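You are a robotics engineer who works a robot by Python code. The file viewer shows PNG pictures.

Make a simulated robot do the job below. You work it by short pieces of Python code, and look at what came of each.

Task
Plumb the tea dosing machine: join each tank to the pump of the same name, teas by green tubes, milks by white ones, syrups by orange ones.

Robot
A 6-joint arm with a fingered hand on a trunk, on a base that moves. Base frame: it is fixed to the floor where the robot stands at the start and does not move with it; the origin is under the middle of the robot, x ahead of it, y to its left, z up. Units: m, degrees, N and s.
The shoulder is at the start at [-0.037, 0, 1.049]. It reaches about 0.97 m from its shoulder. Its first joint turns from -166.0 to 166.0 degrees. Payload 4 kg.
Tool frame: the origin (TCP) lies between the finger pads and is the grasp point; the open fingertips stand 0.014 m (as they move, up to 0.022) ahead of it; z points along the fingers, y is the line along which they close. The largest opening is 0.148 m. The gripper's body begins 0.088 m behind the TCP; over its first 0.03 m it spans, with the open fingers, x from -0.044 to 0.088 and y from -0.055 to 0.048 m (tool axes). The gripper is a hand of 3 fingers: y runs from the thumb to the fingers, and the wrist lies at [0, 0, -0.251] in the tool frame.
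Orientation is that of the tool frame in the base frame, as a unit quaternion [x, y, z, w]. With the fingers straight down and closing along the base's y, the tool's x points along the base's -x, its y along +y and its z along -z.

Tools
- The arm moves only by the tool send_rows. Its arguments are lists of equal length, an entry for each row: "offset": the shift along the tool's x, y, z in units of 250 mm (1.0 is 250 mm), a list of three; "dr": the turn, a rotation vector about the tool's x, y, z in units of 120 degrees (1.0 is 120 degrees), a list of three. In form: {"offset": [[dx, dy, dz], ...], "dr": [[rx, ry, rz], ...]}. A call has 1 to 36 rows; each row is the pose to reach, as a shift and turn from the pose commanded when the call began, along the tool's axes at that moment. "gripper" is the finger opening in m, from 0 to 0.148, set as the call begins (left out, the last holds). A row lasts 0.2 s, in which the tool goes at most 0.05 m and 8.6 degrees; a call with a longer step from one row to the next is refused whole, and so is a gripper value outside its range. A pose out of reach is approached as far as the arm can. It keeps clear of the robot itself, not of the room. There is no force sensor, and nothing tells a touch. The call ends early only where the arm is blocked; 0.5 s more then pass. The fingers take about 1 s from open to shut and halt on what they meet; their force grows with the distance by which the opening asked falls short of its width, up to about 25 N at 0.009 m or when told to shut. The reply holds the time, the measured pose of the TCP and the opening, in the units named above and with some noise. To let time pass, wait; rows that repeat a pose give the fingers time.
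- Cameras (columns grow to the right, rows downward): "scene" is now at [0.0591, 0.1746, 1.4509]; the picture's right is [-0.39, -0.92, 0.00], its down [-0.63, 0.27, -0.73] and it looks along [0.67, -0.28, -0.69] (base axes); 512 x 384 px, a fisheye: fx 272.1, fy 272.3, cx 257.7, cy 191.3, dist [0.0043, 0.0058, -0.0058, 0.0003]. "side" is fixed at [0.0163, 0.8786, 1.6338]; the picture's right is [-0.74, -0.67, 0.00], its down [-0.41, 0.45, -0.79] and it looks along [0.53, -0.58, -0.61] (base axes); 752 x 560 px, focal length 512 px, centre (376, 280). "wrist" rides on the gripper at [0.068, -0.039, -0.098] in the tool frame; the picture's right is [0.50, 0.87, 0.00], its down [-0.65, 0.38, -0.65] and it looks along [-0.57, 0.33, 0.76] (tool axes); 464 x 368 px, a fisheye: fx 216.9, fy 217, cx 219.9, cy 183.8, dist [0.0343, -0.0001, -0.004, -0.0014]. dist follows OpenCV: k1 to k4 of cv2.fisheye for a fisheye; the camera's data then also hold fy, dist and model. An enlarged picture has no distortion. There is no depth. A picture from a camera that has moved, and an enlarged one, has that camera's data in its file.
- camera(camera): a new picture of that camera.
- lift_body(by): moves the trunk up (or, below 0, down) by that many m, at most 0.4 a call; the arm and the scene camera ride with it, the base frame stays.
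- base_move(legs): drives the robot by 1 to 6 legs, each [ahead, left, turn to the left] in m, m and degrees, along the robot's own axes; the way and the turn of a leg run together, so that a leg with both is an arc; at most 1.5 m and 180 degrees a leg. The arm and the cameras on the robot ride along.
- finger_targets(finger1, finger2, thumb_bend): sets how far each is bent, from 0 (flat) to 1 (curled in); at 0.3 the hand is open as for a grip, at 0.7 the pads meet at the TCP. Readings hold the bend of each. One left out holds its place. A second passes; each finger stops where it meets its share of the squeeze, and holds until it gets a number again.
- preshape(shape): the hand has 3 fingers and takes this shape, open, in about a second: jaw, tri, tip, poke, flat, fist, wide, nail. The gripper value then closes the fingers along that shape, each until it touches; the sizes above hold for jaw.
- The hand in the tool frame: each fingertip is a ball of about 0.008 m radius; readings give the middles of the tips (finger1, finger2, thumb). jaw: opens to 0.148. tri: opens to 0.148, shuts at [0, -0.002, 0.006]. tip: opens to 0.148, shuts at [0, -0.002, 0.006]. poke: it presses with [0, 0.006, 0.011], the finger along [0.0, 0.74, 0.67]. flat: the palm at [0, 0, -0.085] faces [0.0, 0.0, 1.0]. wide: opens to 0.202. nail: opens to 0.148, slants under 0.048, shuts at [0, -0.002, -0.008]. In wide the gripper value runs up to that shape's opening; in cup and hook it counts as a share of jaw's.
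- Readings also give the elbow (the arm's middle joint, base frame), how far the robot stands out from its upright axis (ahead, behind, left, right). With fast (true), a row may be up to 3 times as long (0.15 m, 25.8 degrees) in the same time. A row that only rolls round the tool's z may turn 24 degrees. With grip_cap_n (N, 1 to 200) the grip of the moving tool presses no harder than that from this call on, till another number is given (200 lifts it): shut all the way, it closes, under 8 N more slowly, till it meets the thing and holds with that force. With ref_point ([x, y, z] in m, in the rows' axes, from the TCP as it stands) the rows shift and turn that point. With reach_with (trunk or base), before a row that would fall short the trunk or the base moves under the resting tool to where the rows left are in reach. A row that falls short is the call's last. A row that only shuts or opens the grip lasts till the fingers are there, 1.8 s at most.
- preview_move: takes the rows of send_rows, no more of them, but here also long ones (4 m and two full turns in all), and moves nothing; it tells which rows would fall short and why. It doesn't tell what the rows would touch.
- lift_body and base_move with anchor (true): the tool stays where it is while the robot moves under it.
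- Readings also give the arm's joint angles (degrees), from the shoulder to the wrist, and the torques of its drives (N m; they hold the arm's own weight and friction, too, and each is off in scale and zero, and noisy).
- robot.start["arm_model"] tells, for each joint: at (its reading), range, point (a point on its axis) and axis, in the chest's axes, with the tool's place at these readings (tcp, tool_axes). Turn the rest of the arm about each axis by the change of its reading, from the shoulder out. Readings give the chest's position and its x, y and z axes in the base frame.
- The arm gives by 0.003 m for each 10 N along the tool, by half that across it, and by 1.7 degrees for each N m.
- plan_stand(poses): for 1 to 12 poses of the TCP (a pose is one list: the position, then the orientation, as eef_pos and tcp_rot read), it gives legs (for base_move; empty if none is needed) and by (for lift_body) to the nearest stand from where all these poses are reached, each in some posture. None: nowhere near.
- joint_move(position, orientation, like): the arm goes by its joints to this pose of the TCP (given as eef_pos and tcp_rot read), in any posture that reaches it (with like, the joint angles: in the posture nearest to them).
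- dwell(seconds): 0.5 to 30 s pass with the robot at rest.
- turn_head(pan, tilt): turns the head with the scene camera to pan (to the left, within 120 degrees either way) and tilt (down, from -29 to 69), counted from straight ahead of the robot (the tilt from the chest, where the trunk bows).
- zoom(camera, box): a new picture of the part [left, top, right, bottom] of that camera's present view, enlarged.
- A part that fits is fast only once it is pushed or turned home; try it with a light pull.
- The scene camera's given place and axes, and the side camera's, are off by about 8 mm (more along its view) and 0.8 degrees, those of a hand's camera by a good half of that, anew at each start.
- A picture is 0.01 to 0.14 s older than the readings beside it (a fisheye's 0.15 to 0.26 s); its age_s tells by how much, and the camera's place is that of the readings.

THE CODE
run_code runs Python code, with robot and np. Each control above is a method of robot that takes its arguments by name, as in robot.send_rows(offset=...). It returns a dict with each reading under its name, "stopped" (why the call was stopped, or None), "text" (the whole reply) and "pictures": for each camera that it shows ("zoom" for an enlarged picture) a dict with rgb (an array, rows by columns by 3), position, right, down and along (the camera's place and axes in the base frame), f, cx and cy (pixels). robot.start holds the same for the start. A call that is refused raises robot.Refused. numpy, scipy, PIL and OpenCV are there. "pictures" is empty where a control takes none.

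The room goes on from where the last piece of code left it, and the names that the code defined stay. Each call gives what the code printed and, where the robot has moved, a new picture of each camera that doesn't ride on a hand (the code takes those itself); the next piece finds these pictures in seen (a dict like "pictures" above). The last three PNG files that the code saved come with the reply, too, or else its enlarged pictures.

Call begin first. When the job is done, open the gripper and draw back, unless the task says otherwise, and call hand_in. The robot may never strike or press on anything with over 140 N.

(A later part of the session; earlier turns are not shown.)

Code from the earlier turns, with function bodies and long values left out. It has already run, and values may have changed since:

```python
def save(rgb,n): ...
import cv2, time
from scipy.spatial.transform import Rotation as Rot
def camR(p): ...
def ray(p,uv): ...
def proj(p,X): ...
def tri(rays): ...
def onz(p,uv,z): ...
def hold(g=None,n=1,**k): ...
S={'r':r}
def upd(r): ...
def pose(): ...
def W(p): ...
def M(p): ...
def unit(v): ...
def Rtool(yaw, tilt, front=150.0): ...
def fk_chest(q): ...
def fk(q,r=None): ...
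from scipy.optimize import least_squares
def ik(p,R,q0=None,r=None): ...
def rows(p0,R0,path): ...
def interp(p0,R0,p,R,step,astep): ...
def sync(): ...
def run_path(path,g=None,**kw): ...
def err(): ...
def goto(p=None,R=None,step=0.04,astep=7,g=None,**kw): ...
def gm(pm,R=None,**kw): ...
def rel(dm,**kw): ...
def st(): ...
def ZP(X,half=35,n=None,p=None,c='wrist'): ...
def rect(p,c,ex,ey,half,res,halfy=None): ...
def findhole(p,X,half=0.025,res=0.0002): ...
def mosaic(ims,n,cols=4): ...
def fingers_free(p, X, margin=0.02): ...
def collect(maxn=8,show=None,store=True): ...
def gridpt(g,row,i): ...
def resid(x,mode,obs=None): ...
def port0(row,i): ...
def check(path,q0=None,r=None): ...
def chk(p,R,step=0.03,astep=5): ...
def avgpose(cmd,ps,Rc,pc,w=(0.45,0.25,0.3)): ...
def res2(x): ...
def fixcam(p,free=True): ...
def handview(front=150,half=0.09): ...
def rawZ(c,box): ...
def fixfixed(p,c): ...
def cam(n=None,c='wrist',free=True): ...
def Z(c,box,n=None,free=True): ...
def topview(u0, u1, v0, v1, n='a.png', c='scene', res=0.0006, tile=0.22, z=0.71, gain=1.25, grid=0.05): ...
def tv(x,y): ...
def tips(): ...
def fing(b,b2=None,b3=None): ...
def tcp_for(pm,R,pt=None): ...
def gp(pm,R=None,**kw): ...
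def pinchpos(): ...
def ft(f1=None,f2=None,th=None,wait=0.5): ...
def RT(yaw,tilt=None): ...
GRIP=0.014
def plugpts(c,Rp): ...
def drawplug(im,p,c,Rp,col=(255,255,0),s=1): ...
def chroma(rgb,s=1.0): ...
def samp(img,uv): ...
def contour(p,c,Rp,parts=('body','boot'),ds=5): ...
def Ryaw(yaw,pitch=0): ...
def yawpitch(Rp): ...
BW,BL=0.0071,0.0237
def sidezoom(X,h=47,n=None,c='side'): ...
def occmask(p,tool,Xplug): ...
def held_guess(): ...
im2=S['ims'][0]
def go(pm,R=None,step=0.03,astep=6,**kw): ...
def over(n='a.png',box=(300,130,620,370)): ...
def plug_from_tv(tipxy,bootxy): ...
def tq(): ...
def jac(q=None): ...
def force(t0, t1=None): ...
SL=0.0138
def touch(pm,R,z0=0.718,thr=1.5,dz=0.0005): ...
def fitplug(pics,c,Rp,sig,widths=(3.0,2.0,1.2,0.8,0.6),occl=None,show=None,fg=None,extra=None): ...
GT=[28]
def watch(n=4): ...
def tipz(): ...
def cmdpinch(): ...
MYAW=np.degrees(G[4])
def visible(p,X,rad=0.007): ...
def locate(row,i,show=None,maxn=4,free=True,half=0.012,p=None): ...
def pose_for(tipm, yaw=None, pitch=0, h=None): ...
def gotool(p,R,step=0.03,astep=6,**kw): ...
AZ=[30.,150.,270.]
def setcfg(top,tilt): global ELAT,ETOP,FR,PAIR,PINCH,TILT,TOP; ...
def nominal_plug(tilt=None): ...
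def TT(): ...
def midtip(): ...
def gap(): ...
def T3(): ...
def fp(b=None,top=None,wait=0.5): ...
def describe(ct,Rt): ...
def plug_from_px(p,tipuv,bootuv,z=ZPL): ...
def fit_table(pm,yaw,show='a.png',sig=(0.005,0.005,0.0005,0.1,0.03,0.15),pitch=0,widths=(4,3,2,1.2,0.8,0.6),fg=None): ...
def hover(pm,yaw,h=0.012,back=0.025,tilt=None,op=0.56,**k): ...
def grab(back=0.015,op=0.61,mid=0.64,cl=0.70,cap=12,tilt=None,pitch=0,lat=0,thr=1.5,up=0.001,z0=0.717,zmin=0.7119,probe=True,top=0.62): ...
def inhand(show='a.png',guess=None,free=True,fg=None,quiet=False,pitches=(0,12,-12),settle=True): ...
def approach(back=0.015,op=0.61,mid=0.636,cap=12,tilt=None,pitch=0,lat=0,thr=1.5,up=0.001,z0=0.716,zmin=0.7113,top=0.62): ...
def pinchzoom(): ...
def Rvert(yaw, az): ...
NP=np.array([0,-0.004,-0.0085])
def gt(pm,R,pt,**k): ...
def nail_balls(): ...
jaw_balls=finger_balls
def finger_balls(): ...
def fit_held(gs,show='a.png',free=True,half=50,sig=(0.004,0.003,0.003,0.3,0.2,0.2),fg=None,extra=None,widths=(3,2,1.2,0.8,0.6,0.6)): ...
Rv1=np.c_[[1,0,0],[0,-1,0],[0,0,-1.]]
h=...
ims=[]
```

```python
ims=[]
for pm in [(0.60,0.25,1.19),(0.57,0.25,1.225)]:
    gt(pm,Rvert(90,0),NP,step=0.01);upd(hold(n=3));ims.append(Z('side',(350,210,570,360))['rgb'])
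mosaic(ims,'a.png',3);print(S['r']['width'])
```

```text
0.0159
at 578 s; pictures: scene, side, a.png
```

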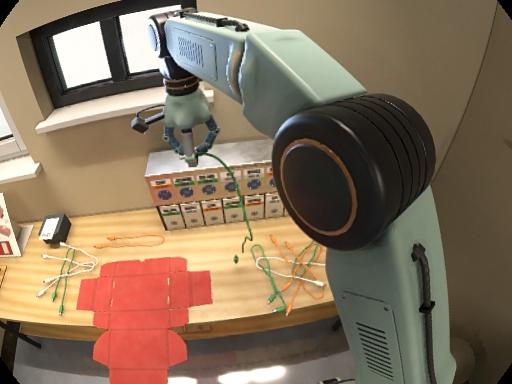

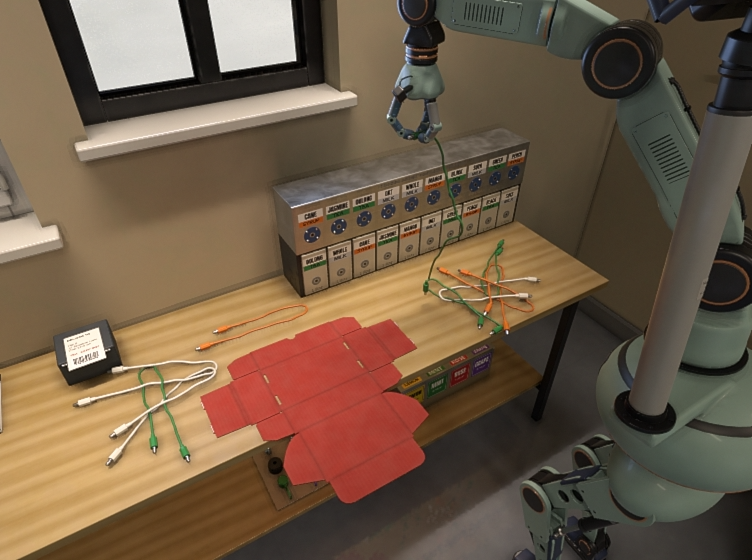

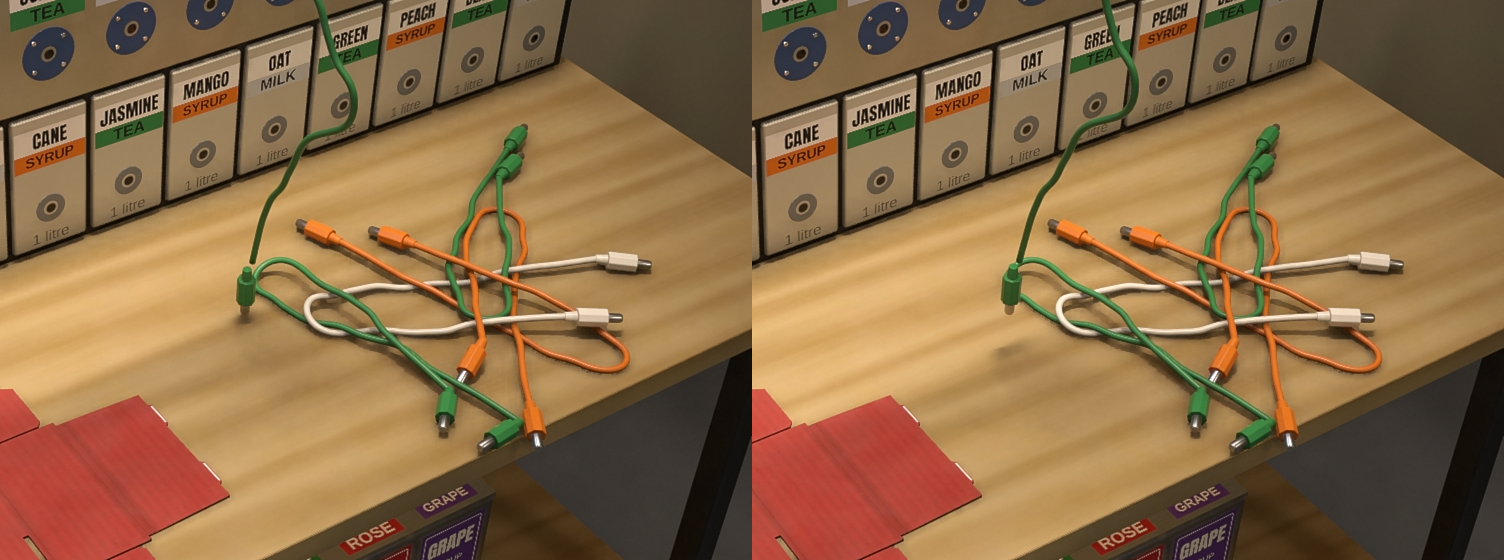

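```python
ims=[]
gt((0.62,0.30,1.20),Rvert(100,0),NP,step=0.012);upd(hold(n=3))
gt((0.62,0.30,1.15),Rvert(110,0),NP,step=0.012)
r=upd(robot.lift_body(by=-0.12));sync();upd(hold(n=2));ims.append(Z('side',(290,150,550,380))['rgb'])
gt((0.50,0.30,0.88),Rvert(150,0),NP,step=0.015);upd(hold(n=2));ims.append(Z('side',(290,150,550,380))['rgb'])
gt((0.40,0.25,0.77),Rvert(180,0),NP,step=0.015);upd(hold(n=2));ims.append(Z('side',(290,150,550,380))['rgb'])
mosaic([cv2.resize(i,None,fx=0.7,fy=0.7,interpolation=cv2.INTER_AREA) for i in ims],'a.png',3);st();cam('b.png');
```

```text
t 594.2 M [0.4009 0.2542 0.7597] q [-35.2, 25.9, 0.0, 116.0, -12.8, 29.4, -44.2] w 0.0129 err [ 0.86  0.21 -1.8 ] [ 0.15 -0.21  0.02]
at 594 s; pictures: scene, side, a.png, b.png
```

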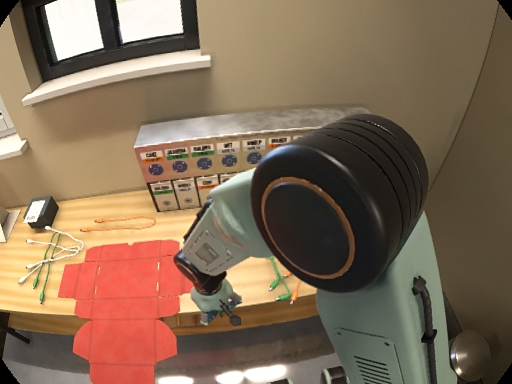

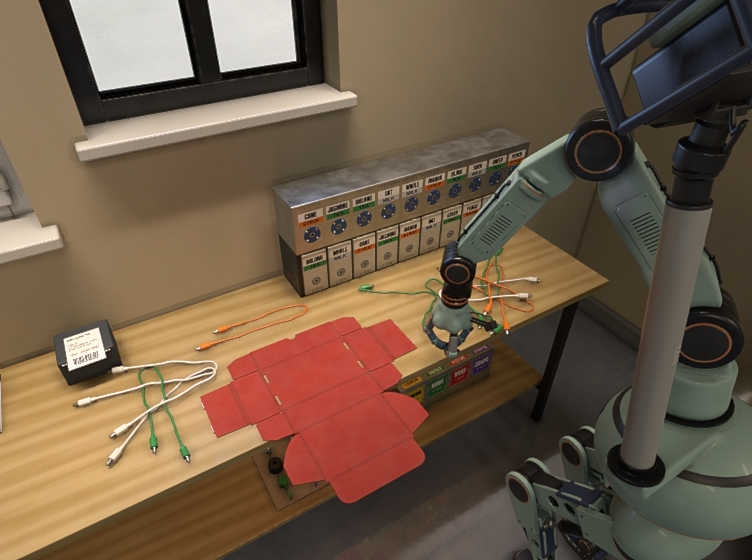

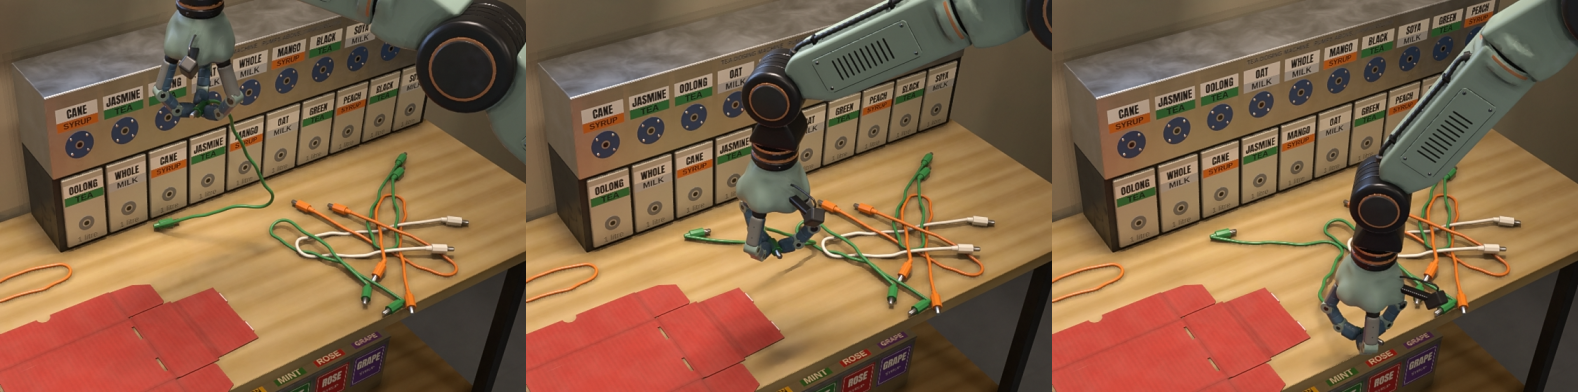

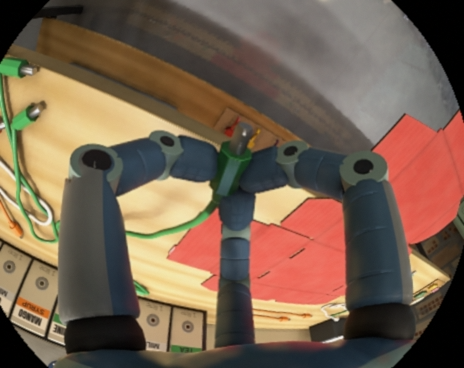

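```python
p=cam();im,to=rect(p,W((0.42,0.18,0.705)),W((0,-1,0)),W((-1,0,0)),0.09,0.0005,0.04);save(im,'b.png')
g_=cv2.GaussianBlur(im.astype(np.float32).mean(2),(0,0),1.5)
print([round(float(M(to(x,np.diff(g_[:,x]).argmin()+.5))[0]),4) for x in range(120,340,30)])
gt((0.385,0.20,0.74),Rvert(172,0),NP,step=0.012);gt((0.385,0.20,0.7165),Rvert(172,0),NP,step=0.006);upd(hold(n=2))
a=sidezoom(W((0.40,0.2,0.71)),45)
upd(hold(0.024,n=2));upd(hold(0.044,n=4));b=sidezoom(W((0.40,0.2,0.71)),45)
rel((0,0,0.06),step=0.01);upd(hold(n=3));c_=sidezoom(W((0.40,0.2,0.71)),45)
mosaic([cv2.resize(i['rgb'],None,fx=0.7,fy=0.7,interpolation=cv2.INTER_AREA) for i in(a,b,c_)],'a.png',3);cam('b.png');
```

```text
[0.4195, 0.4195, 0.419, 0.419, 0.419, 0.419, 0.419, 0.419]
at 602 s; pictures: scene, side, a.png, b.png
```

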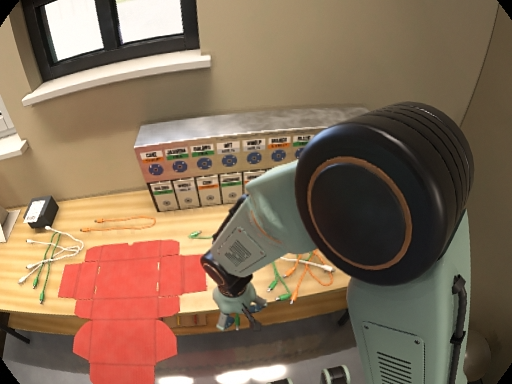

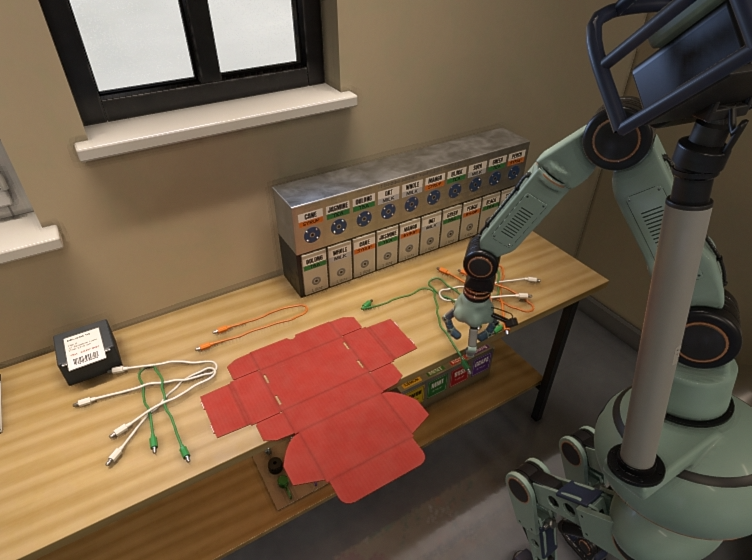

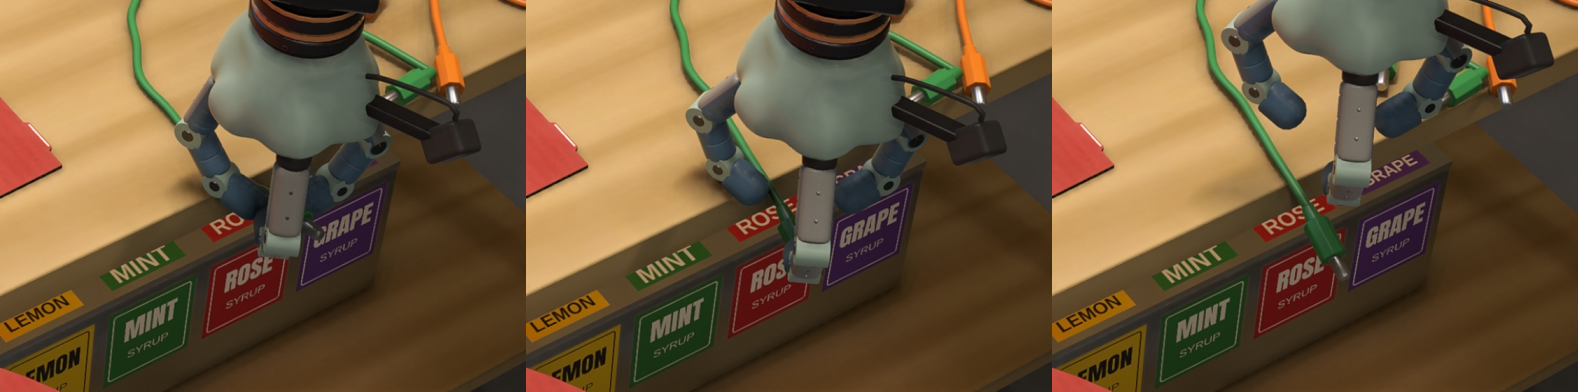

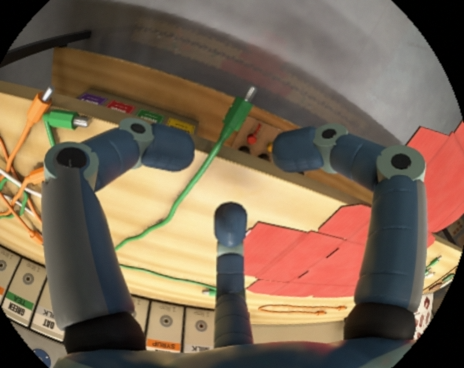

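```python
def frame_from_axis(a):
    a=unit(a);l=unit(np.cross([0,0,1.],a));return np.c_[a,l,np.cross(a,l)]
p=cam()
A,e1=tri([ray(p,(252,89)),ray(c_,(419,393))]);B,e2=tri([ray(p,(223,137)),ray(c_,(366,300))]);print(M(A),M(B),e1,e2,np.linalg.norm(A-B))
Rp=frame_from_axis(A-B);c=(A+B)/2+Rp[:,0]*(0.0237-SL)
z=ZP(c-0.01*Rp[:,0],40,None,p);zs=sidezoom(c,31)
best=None
for rl in(0,15,30):
    o=fitplug([z,zs],c,Rp@Rot.from_euler('x',rl,degrees=True).as_matrix(),(0.004,0.004,0.004,0.3,0.2,0.2),occl=[occmask(z,z['tool'],c),occmask(zs,z['tool'],c)])
    if best is None or o[2]['inl']>best[0][2]['inl']:best=(o,S['ims'])
(c,Rp,info),ims=best;print(M(c),yawpitch(Rp),info);mosaic([ims[0],ims[1][50:514,140:604]],'a.png');S['tp']=(c,Rp)
```

```text
[0.357  0.2125 0.6924] [0.4001 0.2059 0.7026] [0.0003 0.0003] [0.0008 0.0008] 0.04470021039973138
[0.3676 0.2117 0.695 ] (np.float64(170.66822758969028), np.float64(-15.891694067132013)) {'x': [1.5, -0.6, 0.8, -12.4, 2.8, -0.3], 'inl': 142, 'n': 151, 'mad': 0.136}
at 602 s; pictures: a.png
```

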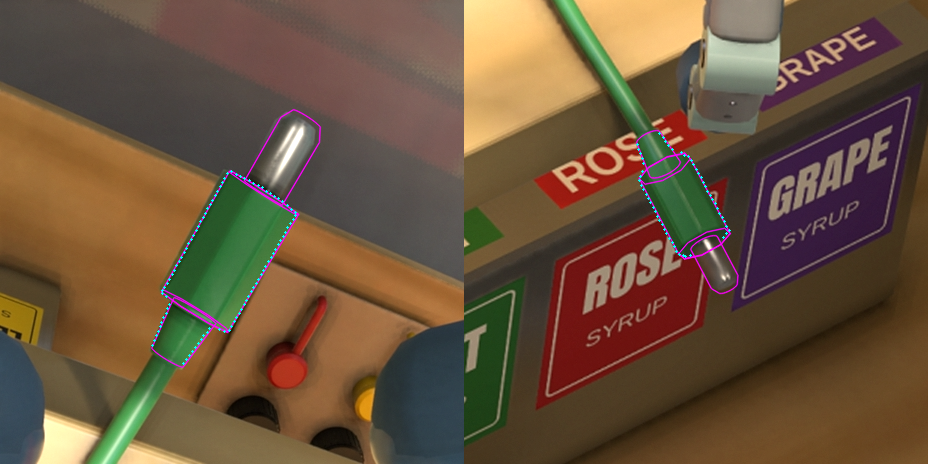

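```python
setcfg(0,50);RING=np.array([0,0,0.006])
rel((0,0,0.03));upd(robot.preshape(shape='jaw'));upd(hold(0.030,n=3,grip_cap_n=15));print(S['r']['fingertips'])
c,Rp=S['tp'];yaw,pit=yawpitch(Rp);F=frame_from_axis(Rp[:,0]);tt=34;R=RT(yaw,tt);GT[0]=tt-pit
X=M(c-0.015*F[:,0]+0.0015*F[:,2]);zt=M(R[:,2])
gt(X-0.07*zt,R,RING,step=0.02);st();gt(X-0.025*zt,R,RING,step=0.01);upd(hold(n=1));t0=tq()
gt(X,R,RING,step=0.004);upd(hold(n=2));print(force(t0).round(1));st()
z=ZP(W(X),46);im=np.clip(z['rgb']*1.3,0,255).astype(np.uint8);drawplug(im,z,c,Rp);zs=sidezoom(W(X),31);mosaic([im,zs['rgb'][50:514,140:604]],'a.png')
```

```text
[[0.0201, 0.0115, 0.0061], [-0.0193, 0.0113, 0.0062], [0.0001, -0.023, 0.0063]]
t 608.8 M [0.4233 0.2025 0.763 ] q [-18.9, 40.4, 0.0, 90.7, 12.9, 69.2, -99.1] w 0.03 err [-0.14 -0.07 -0.55] [-0.04 -0.03 -0.  ]
[-5.2  0.2 13. ]
t 613.2 M [0.3842 0.2088 0.7079] q [-20.4, 43.4, 0.0, 97.8, 15.0, 58.8, -101.7] w 0.0301 err [-0.59 -0.07  2.38] [ 0.79 -0.46  0.56]
at 613 s; pictures: scene, side, a.png
```

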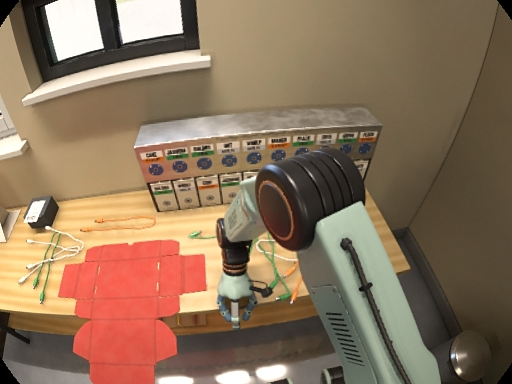

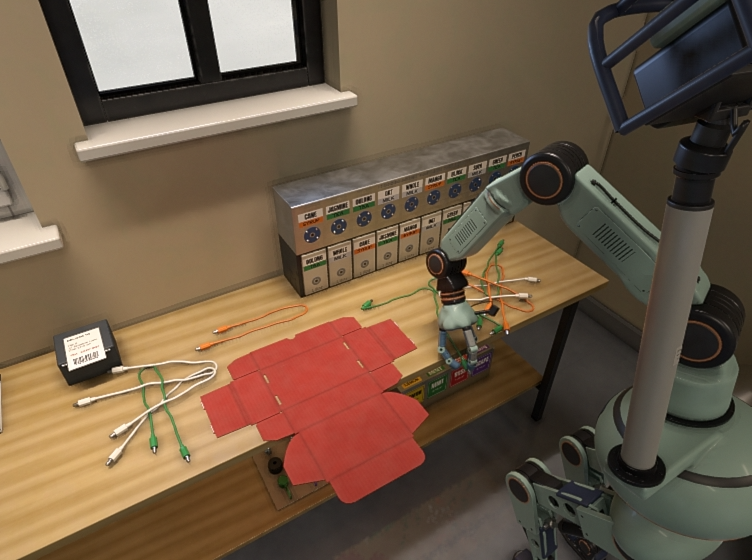

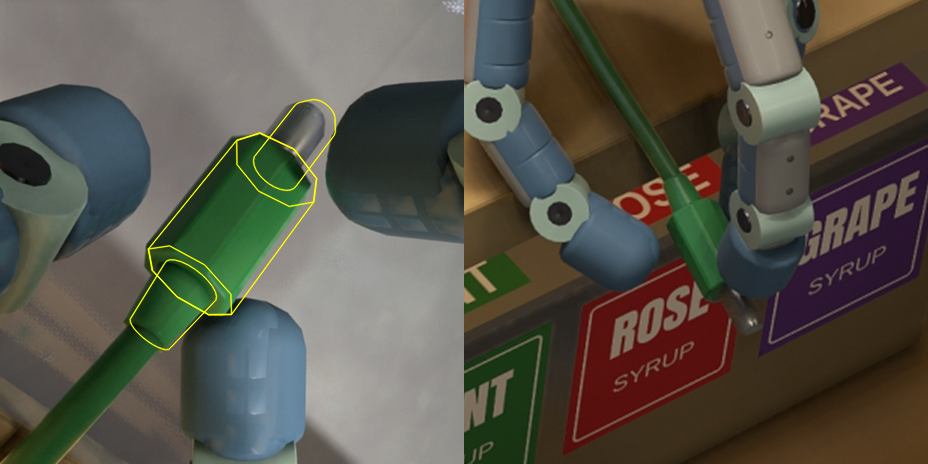

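```python
tt=27;R=RT(yaw,tt);GT[0]=tt-pit
gt(X,R,RING,step=0.003,astep=2.5);upd(hold(n=2));print(force(t0).round(1));st()
r=upd(hold(0.0,n=1));r=upd(hold(n=3));print(r['width'],T3(),force(t0).round(1))
def ring_guess(th,x=0.015):
    Rn=nominal_plug(th)[1];return (TT().mean(0)+x*Rn[:,0]-0.001*Rn[:,2],Rn)
def desc(h):
    ct,Rt=h;a=Rt[:,0];F=np.c_[a,unit(np.cross(np.cross(a,ELAT),a)),np.cross(a,unit(np.cross(np.cross(a,ELAT),a)))]
    return 'eff tilt %.1f side %.1f tip %s fingers %s'%(np.degrees(np.arctan2(a[2],a@ETOP)),np.degrees(np.arcsin(a@ELAT)),np.round((ct+SL*a)*1000,1),np.round((TT()[PAIR+[TOP]]-ct)@F*1000,1).tolist())
h=fit_held([ring_guess(t) for t in(45,60,75)],None,half=44);print(desc(h),S['info']);ims=S['ims']
rel((-0.005,0,0.03),step=0.008);rel((0.02,0,0.04),step=0.012);upd(hold(n=3))
h=fit_held([h]+[ring_guess(t) for t in(60,75)],None,half=44);print(desc(h),S['info'],S['r']['width']);ims+=S['ims'];mosaic(ims,'a.png')
```

```text
[-8.5 -1.1  6.9]
t 615.2 M [0.381  0.2097 0.7056] q [-22.3, 40.0, 0.0, 103.3, 12.6, 50.5, -98.9] w 0.0306 err [-3.16  0.74 -0.29] [ 0.15 -0.08  0.94]
0.0117 [[-4.4, -11.3, 5.1], [-6.1, 10.7, 5.2], [5.9, 0.6, 1.9]] [ 0.8 -0.2  2.6]
eff tilt 69.1 side -3.7 tip [ 5.5  3.8 33.7] fingers [[-16.1, -12.7, -0.2], [-18.0, 9.2, -1.7], [-16.2, -0.8, 10.6]] {'x': [1.3, 1.2, -2.3, -0.9, 9.1, -3.6], 'inl': 30, 'n': 111, 'mad': 0.049}
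eff tilt 77.1 side -9.8 tip [ 0.8  4.4 36.3] fingers [[-16.8, -13.2, -2.4], [-20.4, 8.4, -1.8], [-18.2, -2.0, 10.1]] {'x': [3.0, 1.5, -2.3, 4.7, 16.5, -10.6], 'inl': 20, 'n': 88, 'mad': 0.054} 0.0112
at 621 s; pictures: scene, side, a.png
```

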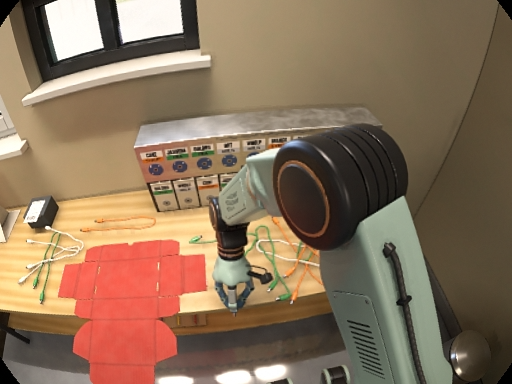

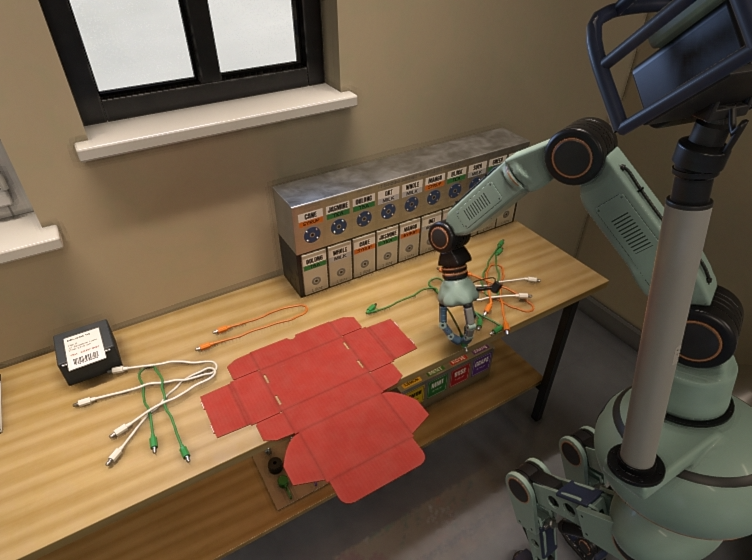

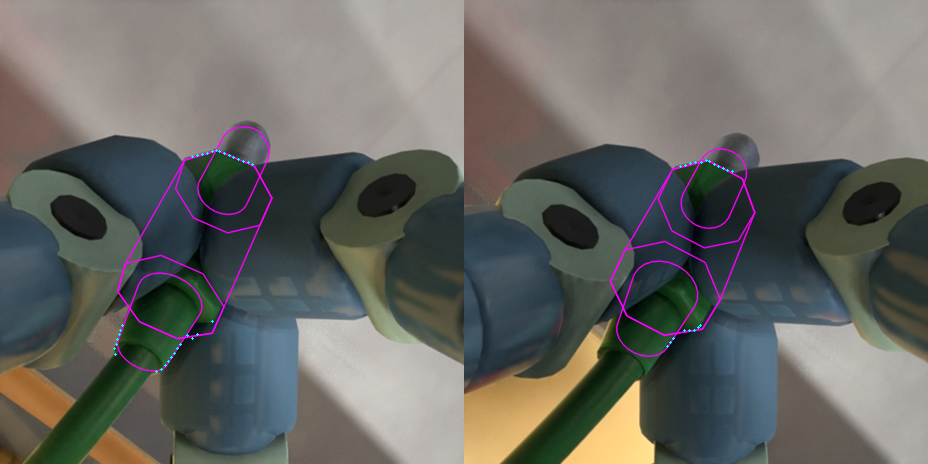

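```python
gt((0.47,0.26,0.86),RT(150,40),RING,step=0.015,astep=5);upd(hold(n=3));print(S['r']['width'],T3())
z=ZP(pose()[0]+pose()[1]@[0,0,0.015],44);pp,RR=z['tool'];zs=sidezoom(pp+RR@[0,0,0.01],24);zc=sidezoom(pp+RR@[0,0,0.01],24,c='scene')
mosaic([z['rgb'],zs['rgb'][24:536,120:632],zc['rgb']],'a.png')
```

```text
0.0111 [[-6.7, -11.2, 5.3], [-6.1, 10.7, 5.2], [5.6, 0.0, 3.0]]
at 624 s; pictures: scene, side, a.png
```

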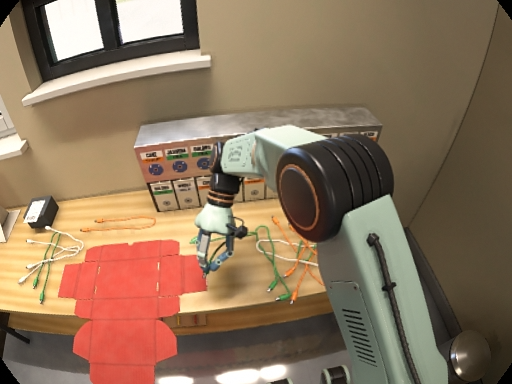

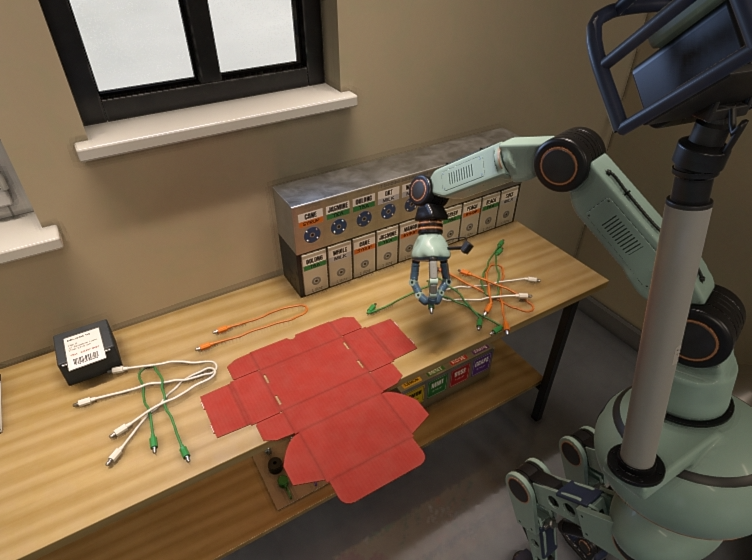

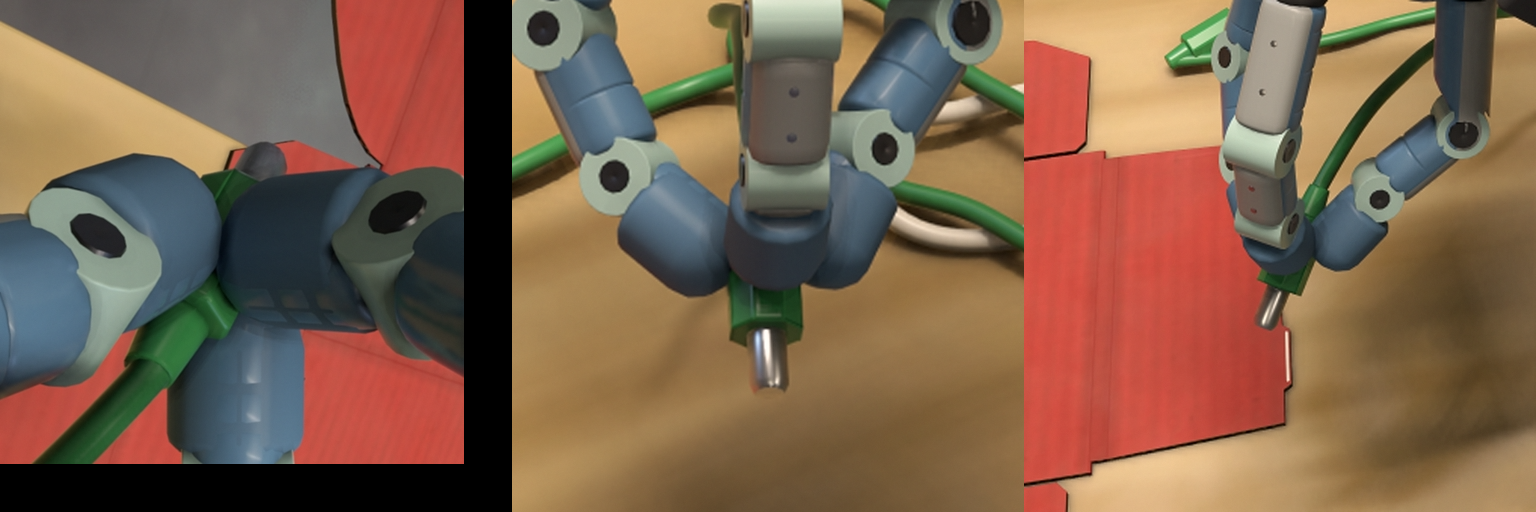

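```python
def finger_balls():
    if S['r']['shape']=='nail' and TT()[:,2].max()<0: return nail_balls()
    return [(b,r-0.0012 if b[2]>-0.005 else r) for b,r in jaw_balls()]
def contour(p,c,Rp,parts=('body','boot','spig'),ds=4):
    P=plugpts(c,Rp);U={k:proj(p,X).astype(np.float32) for k,X in P.items()};H={k:cv2.convexHull(U[k],returnPoints=False).ravel() for k in U}
    polys={k:U[k][H[k]] for k in U};out=[];away=Rp[:,0]@(c-p['position'])>0
    for k in parts:
        h=H[k];cen=polys[k].mean(0);acc=ds/2
        for i,j in zip(h,np.roll(h,-1)):
            a,b=U[k][i],U[k][j];Ln=np.linalg.norm(b-a);n=np.array([b[1]-a[1],a[0]-b[0]])/(Ln+1e-9);n=n*np.sign(n@(a-cen))
            while acc<Ln:
                t=acc/Ln;acc+=ds;u=a+(b-a)*t;L=Rp.T@(P[k][i]+(P[k][j]-P[k][i])*t-c)
                if k=='boot' and (L[0]<-BL-0.0098 or L[0]>-BL-0.0002): continue
                if any(cv2.pointPolygonTest(polys[o],(float(u[0]),float(u[1])),True)>-2 for o in polys if o!=k and not(o=='spig' and k=='body' and away)): continue
                out.append((L,u,n))
            acc-=Ln
    return [np.array(x) for x in zip(*out)]
def edges(p,ch,lu_,oc,c,Rp,wmm,fg):
    L,u,n=contour(p,c,Rp);sc=p['f']/((c-p['position'])@p['along'])/1000
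    D=np.linalg.norm(ch-fg,axis=2).astype(np.float32);w=int(wmm*sc)+4;t=np.arange(-w,w+1)
    pts=u[:,None]+t[None,:,None]*n[:,None];pr=samp(D,pts);lu=samp(lu_,pts);pc=samp(ch,pts);tt=t[2:-2]
    gD=pr[:,4:]-pr[:,:-4];gC=np.linalg.norm(pc[:,4:]-pc[:,:-4],axis=2);gL=np.abs(lu[:,4:]-lu[:,:-4])
    g=np.where(gD>0.01,np.minimum(gC,0.5)+0.3*np.minimum(gL,3*gC),0)*np.exp(-(pr[:,:-4]/0.8)**2)
    sp=L[:,0]>1e-4;g[sp]=(np.minimum(gC,0.3)+0.4*np.minimum(gL,0.5))[sp]*(1+0.25*tt/w)
    g=g*np.exp(-0.5*(tt/w)**2);j=g.argmax(1);gm_=g.max(1);off=[]
    for r_,l_,jj in zip(pc,lu,j):
        a=np.c_[r_,0.5*l_][max(0,jj-1):jj+6];d=np.linalg.norm(np.diff(a,axis=0),axis=1)**2;off.append(t[max(0,jj-1)]+(d*(np.arange(len(d))+.5)).sum()/(d.sum()+1e-12))
    e=u+np.array(off)[:,None]*n;ocf=oc.astype(np.float32)
    ok=(gm_>0.06)&(samp(ocf,e[None])[0]<0.1)&(samp(ocf,u[None])[0]<0.1)&(e.min(1)>2)&(e[:,0]<ch.shape[1]-3)&(e[:,1]<ch.shape[0]-3)
    return (p,L[ok],e[ok],n[ok],sc,int((samp(ocf,u[None])[0]<0.1).sum()))
def fitplug(pics,c,Rp,sig,widths=(3.0,2.0,1.2,0.8,0.6),occl=None,show=None,fg=None,extra=None,shift=None):
    # shift: per picture sigma (m) of an unknown sideways offset of that camera
    c0,R0=c.copy(),Rp.copy();N=len(pics);shift=shift or [0]*N;SI=[k for k in range(N) if shift[k]];x=np.zeros(6+2*len(SI));sig=np.r_[sig,np.repeat([shift[k] for k in SI],2)];CH=[chroma(p['rgb']) for p in pics]
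    LU=[np.log(cv2.GaussianBlur(p['rgb'].astype(np.float32).mean(2),(0,0),1.0)+6) for p in pics];occl=occl or [np.zeros(p['rgb'].shape[:2],np.uint8) for p in pics]
    def ps(x,k=None):
        Rp=R0@Rot.from_rotvec(x[3:6]).as_matrix();c=c0+R0@x[:3]+(Rp-R0)@[GRIP,0,0]
        if k in SI: j=6+2*SI.index(k);c=c+x[j]*pics[k]['right']+x[j+1]*pics[k]['down']
        return c,Rp
    for wmm in widths:
        data=[]
        for k,(p,ch) in enumerate(zip(pics,CH)):
            c,Rp=ps(x,k);P=plugpts(c,Rp);mk=np.zeros(ch.shape[:2],np.uint8)
            for part in('body','boot'): cv2.fillConvexPoly(mk,cv2.convexHull(proj(p,P[part]).astype(np.int32)),1)
            mk=cv2.erode(mk,np.ones((7,7)));sel=(mk>0)&(occl[k]==0)
            f_=(np.median(ch[sel],0) if sel.sum()>20 else np.zeros(2)) if fg is None else np.array(fg)
            if k==0:S['fg']=f_
            data.append(edges(p,ch,LU[k],occl[k],c,Rp,wmm,f_))
        def rs(x):
            o=[np.zeros(1)]
            for k,(p,L,e,n,sc,_) in enumerate(data):
                c,Rp=ps(x,k)
                if len(L)>1:o.append(((proj(p,c+L@Rp.T)-e)*n).sum(1)/sc)
            return np.concatenate(o)
        def f(x):
            r=rs(x)/0.2;k=max(1,wmm*1.5)
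            return np.r_[np.sign(r)*k*np.sqrt(np.log1p((r/k)**2))*0.55,x/sig,extra(*ps(x)) if extra else []]
        s=least_squares(f,x,x_scale=[.001]*3+[.03]*3+[.001]*(2*len(SI)));x=s.x
    r=rs(x);info=dict(x=np.r_[x[:3]*1000,np.degrees(x[3:6]),x[6:]*1000].round(1).tolist(),inl=int((np.abs(r)<0.3).sum()),n=sum(d[5] for d in data),mad=round(float(np.median(np.abs(r))),3))
    ims=[]
    for k,(p,L,e,n,sc,_) in enumerate(data):
        im=np.clip(p['rgb']*1.3,0,255).astype(np.uint8);drawplug(im,p,*ps(x,k),(255,0,255))
        for q in e: cv2.circle(im,(int(q[0]),int(q[1])),1,(0,255,255),-1)
        h_,w_=im.shape[:2];u=proj(p,ps(x,k)[0]-0.008*Rp[:,0]);x0=int(np.clip(u[0]-232,0,max(0,w_-464)));y0=int(np.clip(u[1]-232,0,max(0,h_-464)));ims.append(im[y0:y0+464,x0:x0+464])
    if show: mosaic(ims,show,3)
    S['ims']=ims
    return (*ps(x),info)
def occall(p,tool,X):
    pp,RR=tool;h,w=p['rgb'].shape[:2];yy,xx=np.mgrid[:h,:w];d=np.dstack([(xx-p['cx'])/p['f'],(yy-p['cy'])/p['f'],np.ones((h,w))]);d/=np.linalg.norm(d,axis=2)[...,None]
    m=np.zeros((h,w),np.uint8);dp=np.linalg.norm(X-p['position'])
    for b,r in finger_balls():
        q=camR(p).T@(pp+RR@b-p['position']);n=np.linalg.norm(q)
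        if n<dp+0.003: m|=((d@q/n)>np.sqrt(1-(r/n)**2)).astype(np.uint8)
    return m
A=tri([ray(z,(263,160)),ray(zs,(770-512+120,383+24)),ray(zc,(1268-1024,322))]);print(RR.T@(A[0]-pp),A[1])
ct=RR.T@(A[0]-pp);a=unit(ct-TT().mean(0));l=unit(np.cross(np.cross(a,ELAT),a));Rt=np.c_[a,l,np.cross(a,l)];ct=ct+0.001*a-SL*a
pics=[z,zs,zc];best=None
for rl in(0,22):
    o=fitplug(pics,pp+RR@ct,RR@Rt@Rot.from_euler('x',rl,degrees=True).as_matrix(),(0.003,0.003,0.003,0.3,0.15,0.15),occl=[occall(q,(pp,RR),pp+RR@(ct-0.012*a)) for q in pics],shift=[0,0.001,0.0015],widths=(2,1.5,1.2,0.8,0.6,0.6))
    h=(RR.T@(o[0]-pp),RR.T@o[1]);print(desc(h),o[2])
    if best is None or o[2]['inl']>best[1]['inl']: best=(h,o[2],S['ims'])
S['h']=best[0];mosaic(best[2],'a.png')
```

```text
[0.0046 0.0037 0.0334] [0.0005 0.0006 0.0005]
eff tilt 70.7 side -2.1 tip [ 5.6  4.  34.2] fingers [[-17.6, -11.7, -3.2], [-18.3, 10.3, -2.6], [-16.1, -0.3, 9.2]] {'x': [0.1, 0.5, -1.0, 7.2, -3.5, -0.5, -1.6, -0.9, -0.5, 0.2], 'inl': 123, 'n': 203, 'mad': 0.144}
eff tilt 70.9 side -2.2 tip [ 5.5  4.  34.4] fingers [[-17.7, -11.7, -3.2], [-18.4, 10.3, -2.6], [-16.2, -0.3, 9.2]] {'x': [0.2, 0.1, -1.1, -14.7, -3.3, 0.0, -1.5, -1.0, -0.4, 0.1], 'inl': 125, 'n': 202, 'mad': 0.142}
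at 624 s; pictures: a.png
```

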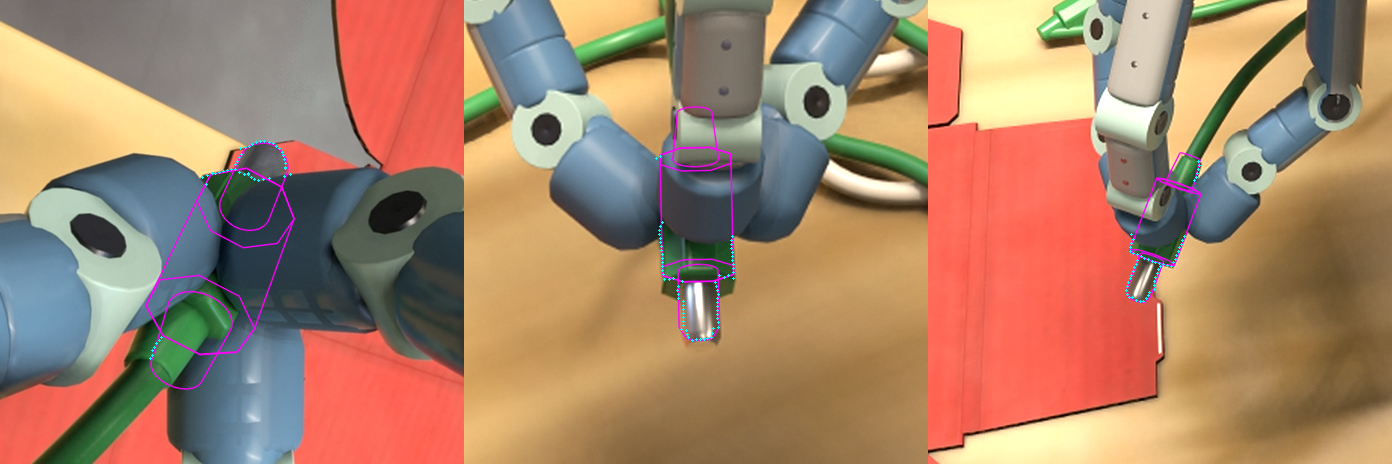

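```python
big=cv2.resize(np.clip(z['rgb']*1.7,0,255).astype(np.uint8)[110:430,70:350],None,fx=2.4,fy=2.4,interpolation=cv2.INTER_CUBIC)
big2=cv2.resize(np.clip(zc['rgb']*1.4,0,255).astype(np.uint8)[160:350,200:360],None,fx=4,fy=4,interpolation=cv2.INTER_CUBIC)
B=tri([ray(z,(151,366)),ray(zc,(294,190))]);print(RR.T@(B[0]-pp),B[1]);A=tri([ray(z,(265,161)),ray(zc,(244,323))]);print(RR.T@(A[0]-pp),A[1],np.linalg.norm(A[0]-B[0]))
a=RR.T@unit(A[0]-B[0]);l=unit(np.cross(np.cross(a,ELAT),a));Rt=np.c_[a,l,np.cross(a,l)];ct=RR.T@((A[0]+B[0])/2-pp)+a*(0.0237-SL);print(desc((ct,Rt)))
best=None
for rl in(0,15,30):
    o=fitplug(pics,pp+RR@ct,RR@Rt@Rot.from_euler('x',rl,degrees=True).as_matrix(),(0.002,0.002,0.002,0.3,0.05,0.05),occl=[occall(q,(pp,RR),pp+RR@(ct-0.012*a)) for q in pics],shift=[0,0.0015,0.0015],widths=(1.5,1.2,0.8,0.6,0.6))
    h=(RR.T@(o[0]-pp),RR.T@o[1]);print(desc(h),o[2])
    if best is None or o[2]['inl']>best[1]['inl']: best=(h,o[2],S['ims'])
S['h']=best[0];mosaic(best[2],'a.png');mosaic([big,big2],'b.png')
```

```text
[-0.0117 -0.0064 -0.0062] [0.0003 0.0003]
[0.0055 0.0035 0.0329] [0.0002 0.0002] 0.043829007744611084
eff tilt 63.0 side 0.0 tip [ 6.2  3.9 34.5] fingers [[-18.6, -10.9, 0.8], [-18.4, 11.0, 1.4], [-15.0, 0.3, 12.8]]
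eff tilt 65.5 side -1.7 tip [ 5.5  4.1 34.8] fingers [[-18.3, -11.4, -0.1], [-18.8, 10.5, 0.5], [-15.7, -0.1, 12.1]] {'x': [0.1, 0.4, 0.6, 7.0, 2.4, -1.9, -1.3, -1.8, -1.0, 0.2], 'inl': 115, 'n': 175, 'mad': 0.132}
eff tilt 65.7 side -1.7 tip [ 5.5  4.1 34.8] fingers [[-18.4, -11.4, -0.2], [-18.9, 10.5, 0.4], [-15.7, -0.0, 12.0]] {'x': [0.1, 0.5, 0.6, -7.4, 2.3, -2.3, -1.2, -1.8, -1.0, 0.2], 'inl': 116, 'n': 174, 'mad': 0.146}
eff tilt 65.9 side -1.8 tip [ 5.5  4.1 34.8] fingers [[-18.3, -11.4, -0.3], [-18.8, 10.5, 0.3], [-15.7, -0.1, 11.9]] {'x': [0.1, 0.7, 0.5, 21.9, 1.0, -3.3, -1.3, -1.7, -1.0, 0.2], 'inl': 113, 'n': 174, 'mad': 0.135}
at 624 s; pictures: a.png, b.png
```

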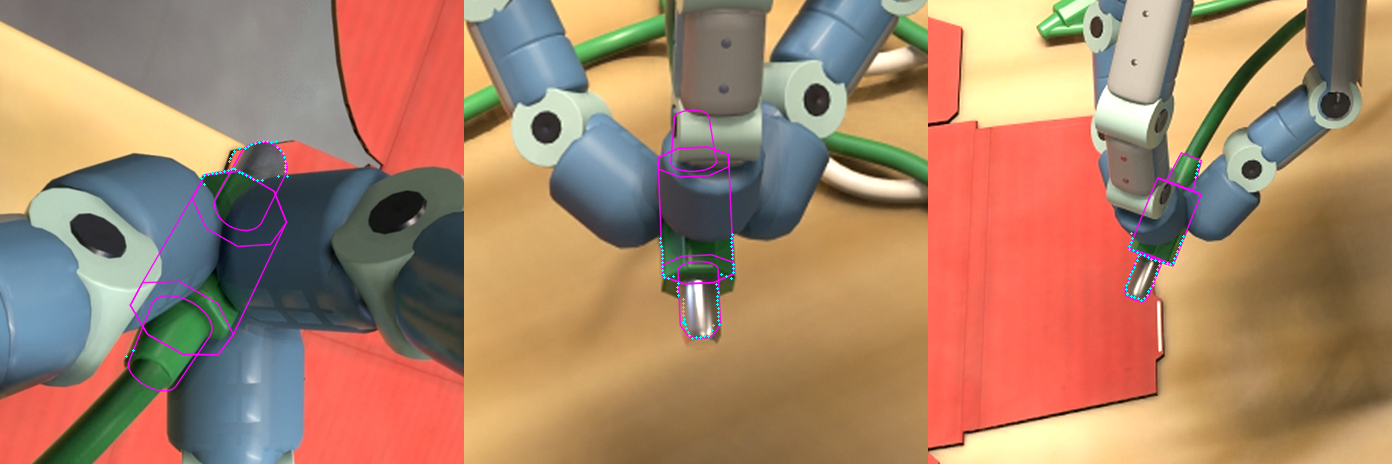

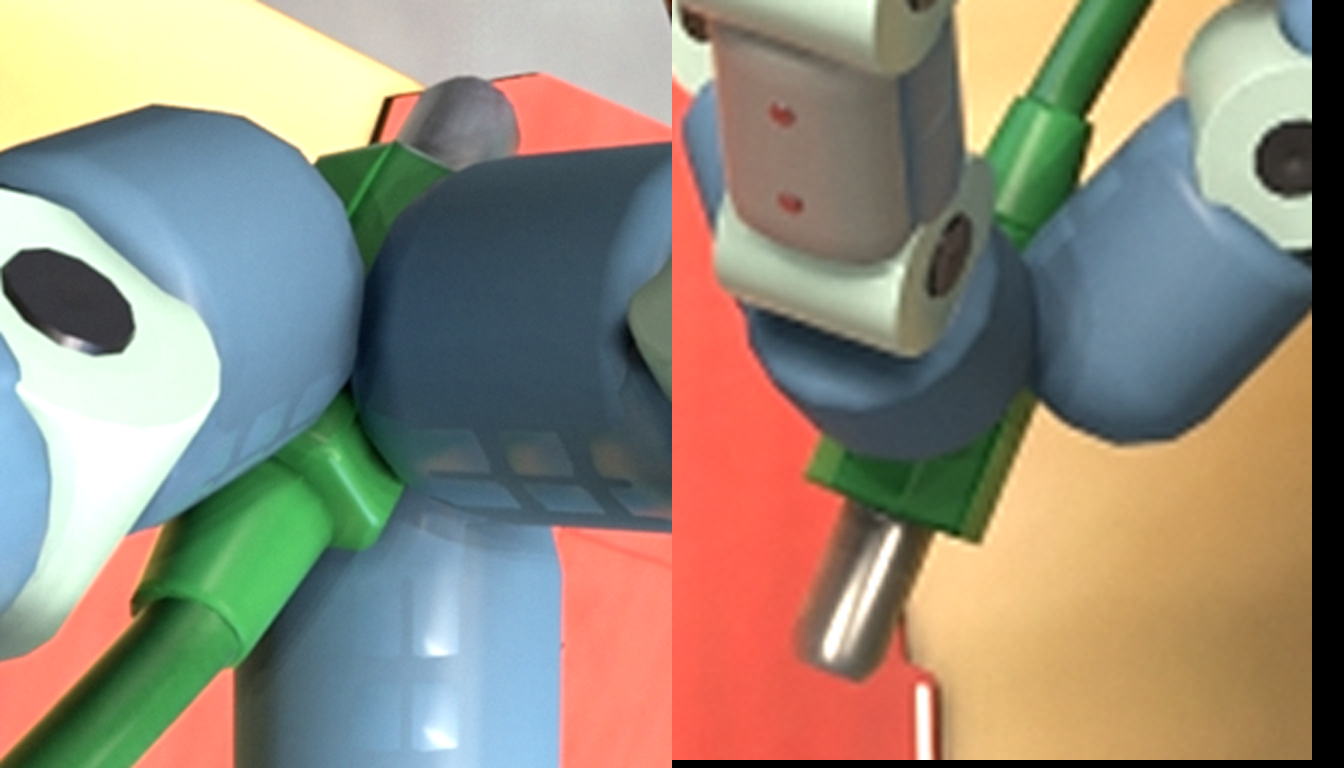

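```python
def pose_for(tipm,yaw=None,pitch=0,h=None,roll=0):
    ct,Rt=h or S['h'];a=Rt[:,0];l=unit(np.cross(np.cross(a,ELAT),a));F=np.c_[a,l,np.cross(a,l)]
    R=Ryaw(MYAW if yaw is None else yaw,pitch)@Rot.from_euler('x',roll,degrees=True).as_matrix()@F.T
    return W(tipm)-R@(ct+SL*a),R
def plan(ways,step=0.02,astep=4,q0=None,start=None):
    p,R=start or S['cmd'];path=[]
    for p2,R2 in ways: path+=interp(p,R,p2,R2,step,astep);p,R=p2,R2
    return path,check(path,q0)
def follow(ways,step=0.02,astep=4,maxstep=22,**kw):
    path,c_=plan(ways,step,astep)
    if c_['err']>0.0005 or c_['lim'] or c_['maxstep']>maxstep: raise RuntimeError('path %s'%c_)
    return run_path(path,**kw)
X=port0('T',0);print(X,M(S['r']['chest position']))
ways=[pose_for((0.55,0.33,0.84),100,-25),pose_for((0.66,0.38,0.82),50,-20),pose_for((0.74,0.40,0.79),10,-10),pose_for(X-[0.03,0,0])]
print(plan(ways)[1]);follow(ways);upd(hold(n=3));st();print(T3())
p=cam();locate('T',0,None,p=p)
pp,RR=p['tool'];ct,Rt=S['h'];z=ZP(pp+RR@(ct),50,None,p);im=np.clip(z['rgb']*1.4,0,255).astype(np.uint8);drawplug(im,z,pp+RR@ct,RR@Rt)
zs=sidezoom(pp+RR@ct,30);im2=zs['rgb'].copy();drawplug(im2,zs,pp+RR@ct,RR@Rt);mosaic([im,im2[48:512,144:608],p['rgb']],'a.png')
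```

```text
[0.8048 0.4024 0.7525] [ 0.0022 -0.0001  1.0158]
{'q': array([ -38.5,   62. ,    0. ,   67.9,  241.1,   42.1, -163.8]), 'maxstep': np.float64(22.5), 'err': np.float64(0.0), 'min5': np.float64(10.6), 'lim': True}
Traceback (most recent call last):
  File "code63", line 16, in <module>
    print(plan(ways)[1]);follow(ways);upd(hold(n=3));st();print(T3())
                         ~~~~~~^^^^^^
  File "code63", line 12, in follow
    if c_['err']>0.0005 or c_['lim'] or c_['maxstep']>maxstep: raise RuntimeError('path %s'%c_)
                                                               ^^^^^^^^^^^^^^^^^^^^^^^^^^^^^^^^
RuntimeError: path {'q': array([ -38.5,   62. ,    0. ,   67.9,  241.1,   42.1, -163.8]), 'maxstep': np.float64(22.5), 'err': np.float64(0.0), 'min5': np.float64(10.6), 'lim': True}
at 624 s; pictures: none, as the robot has not moved
```

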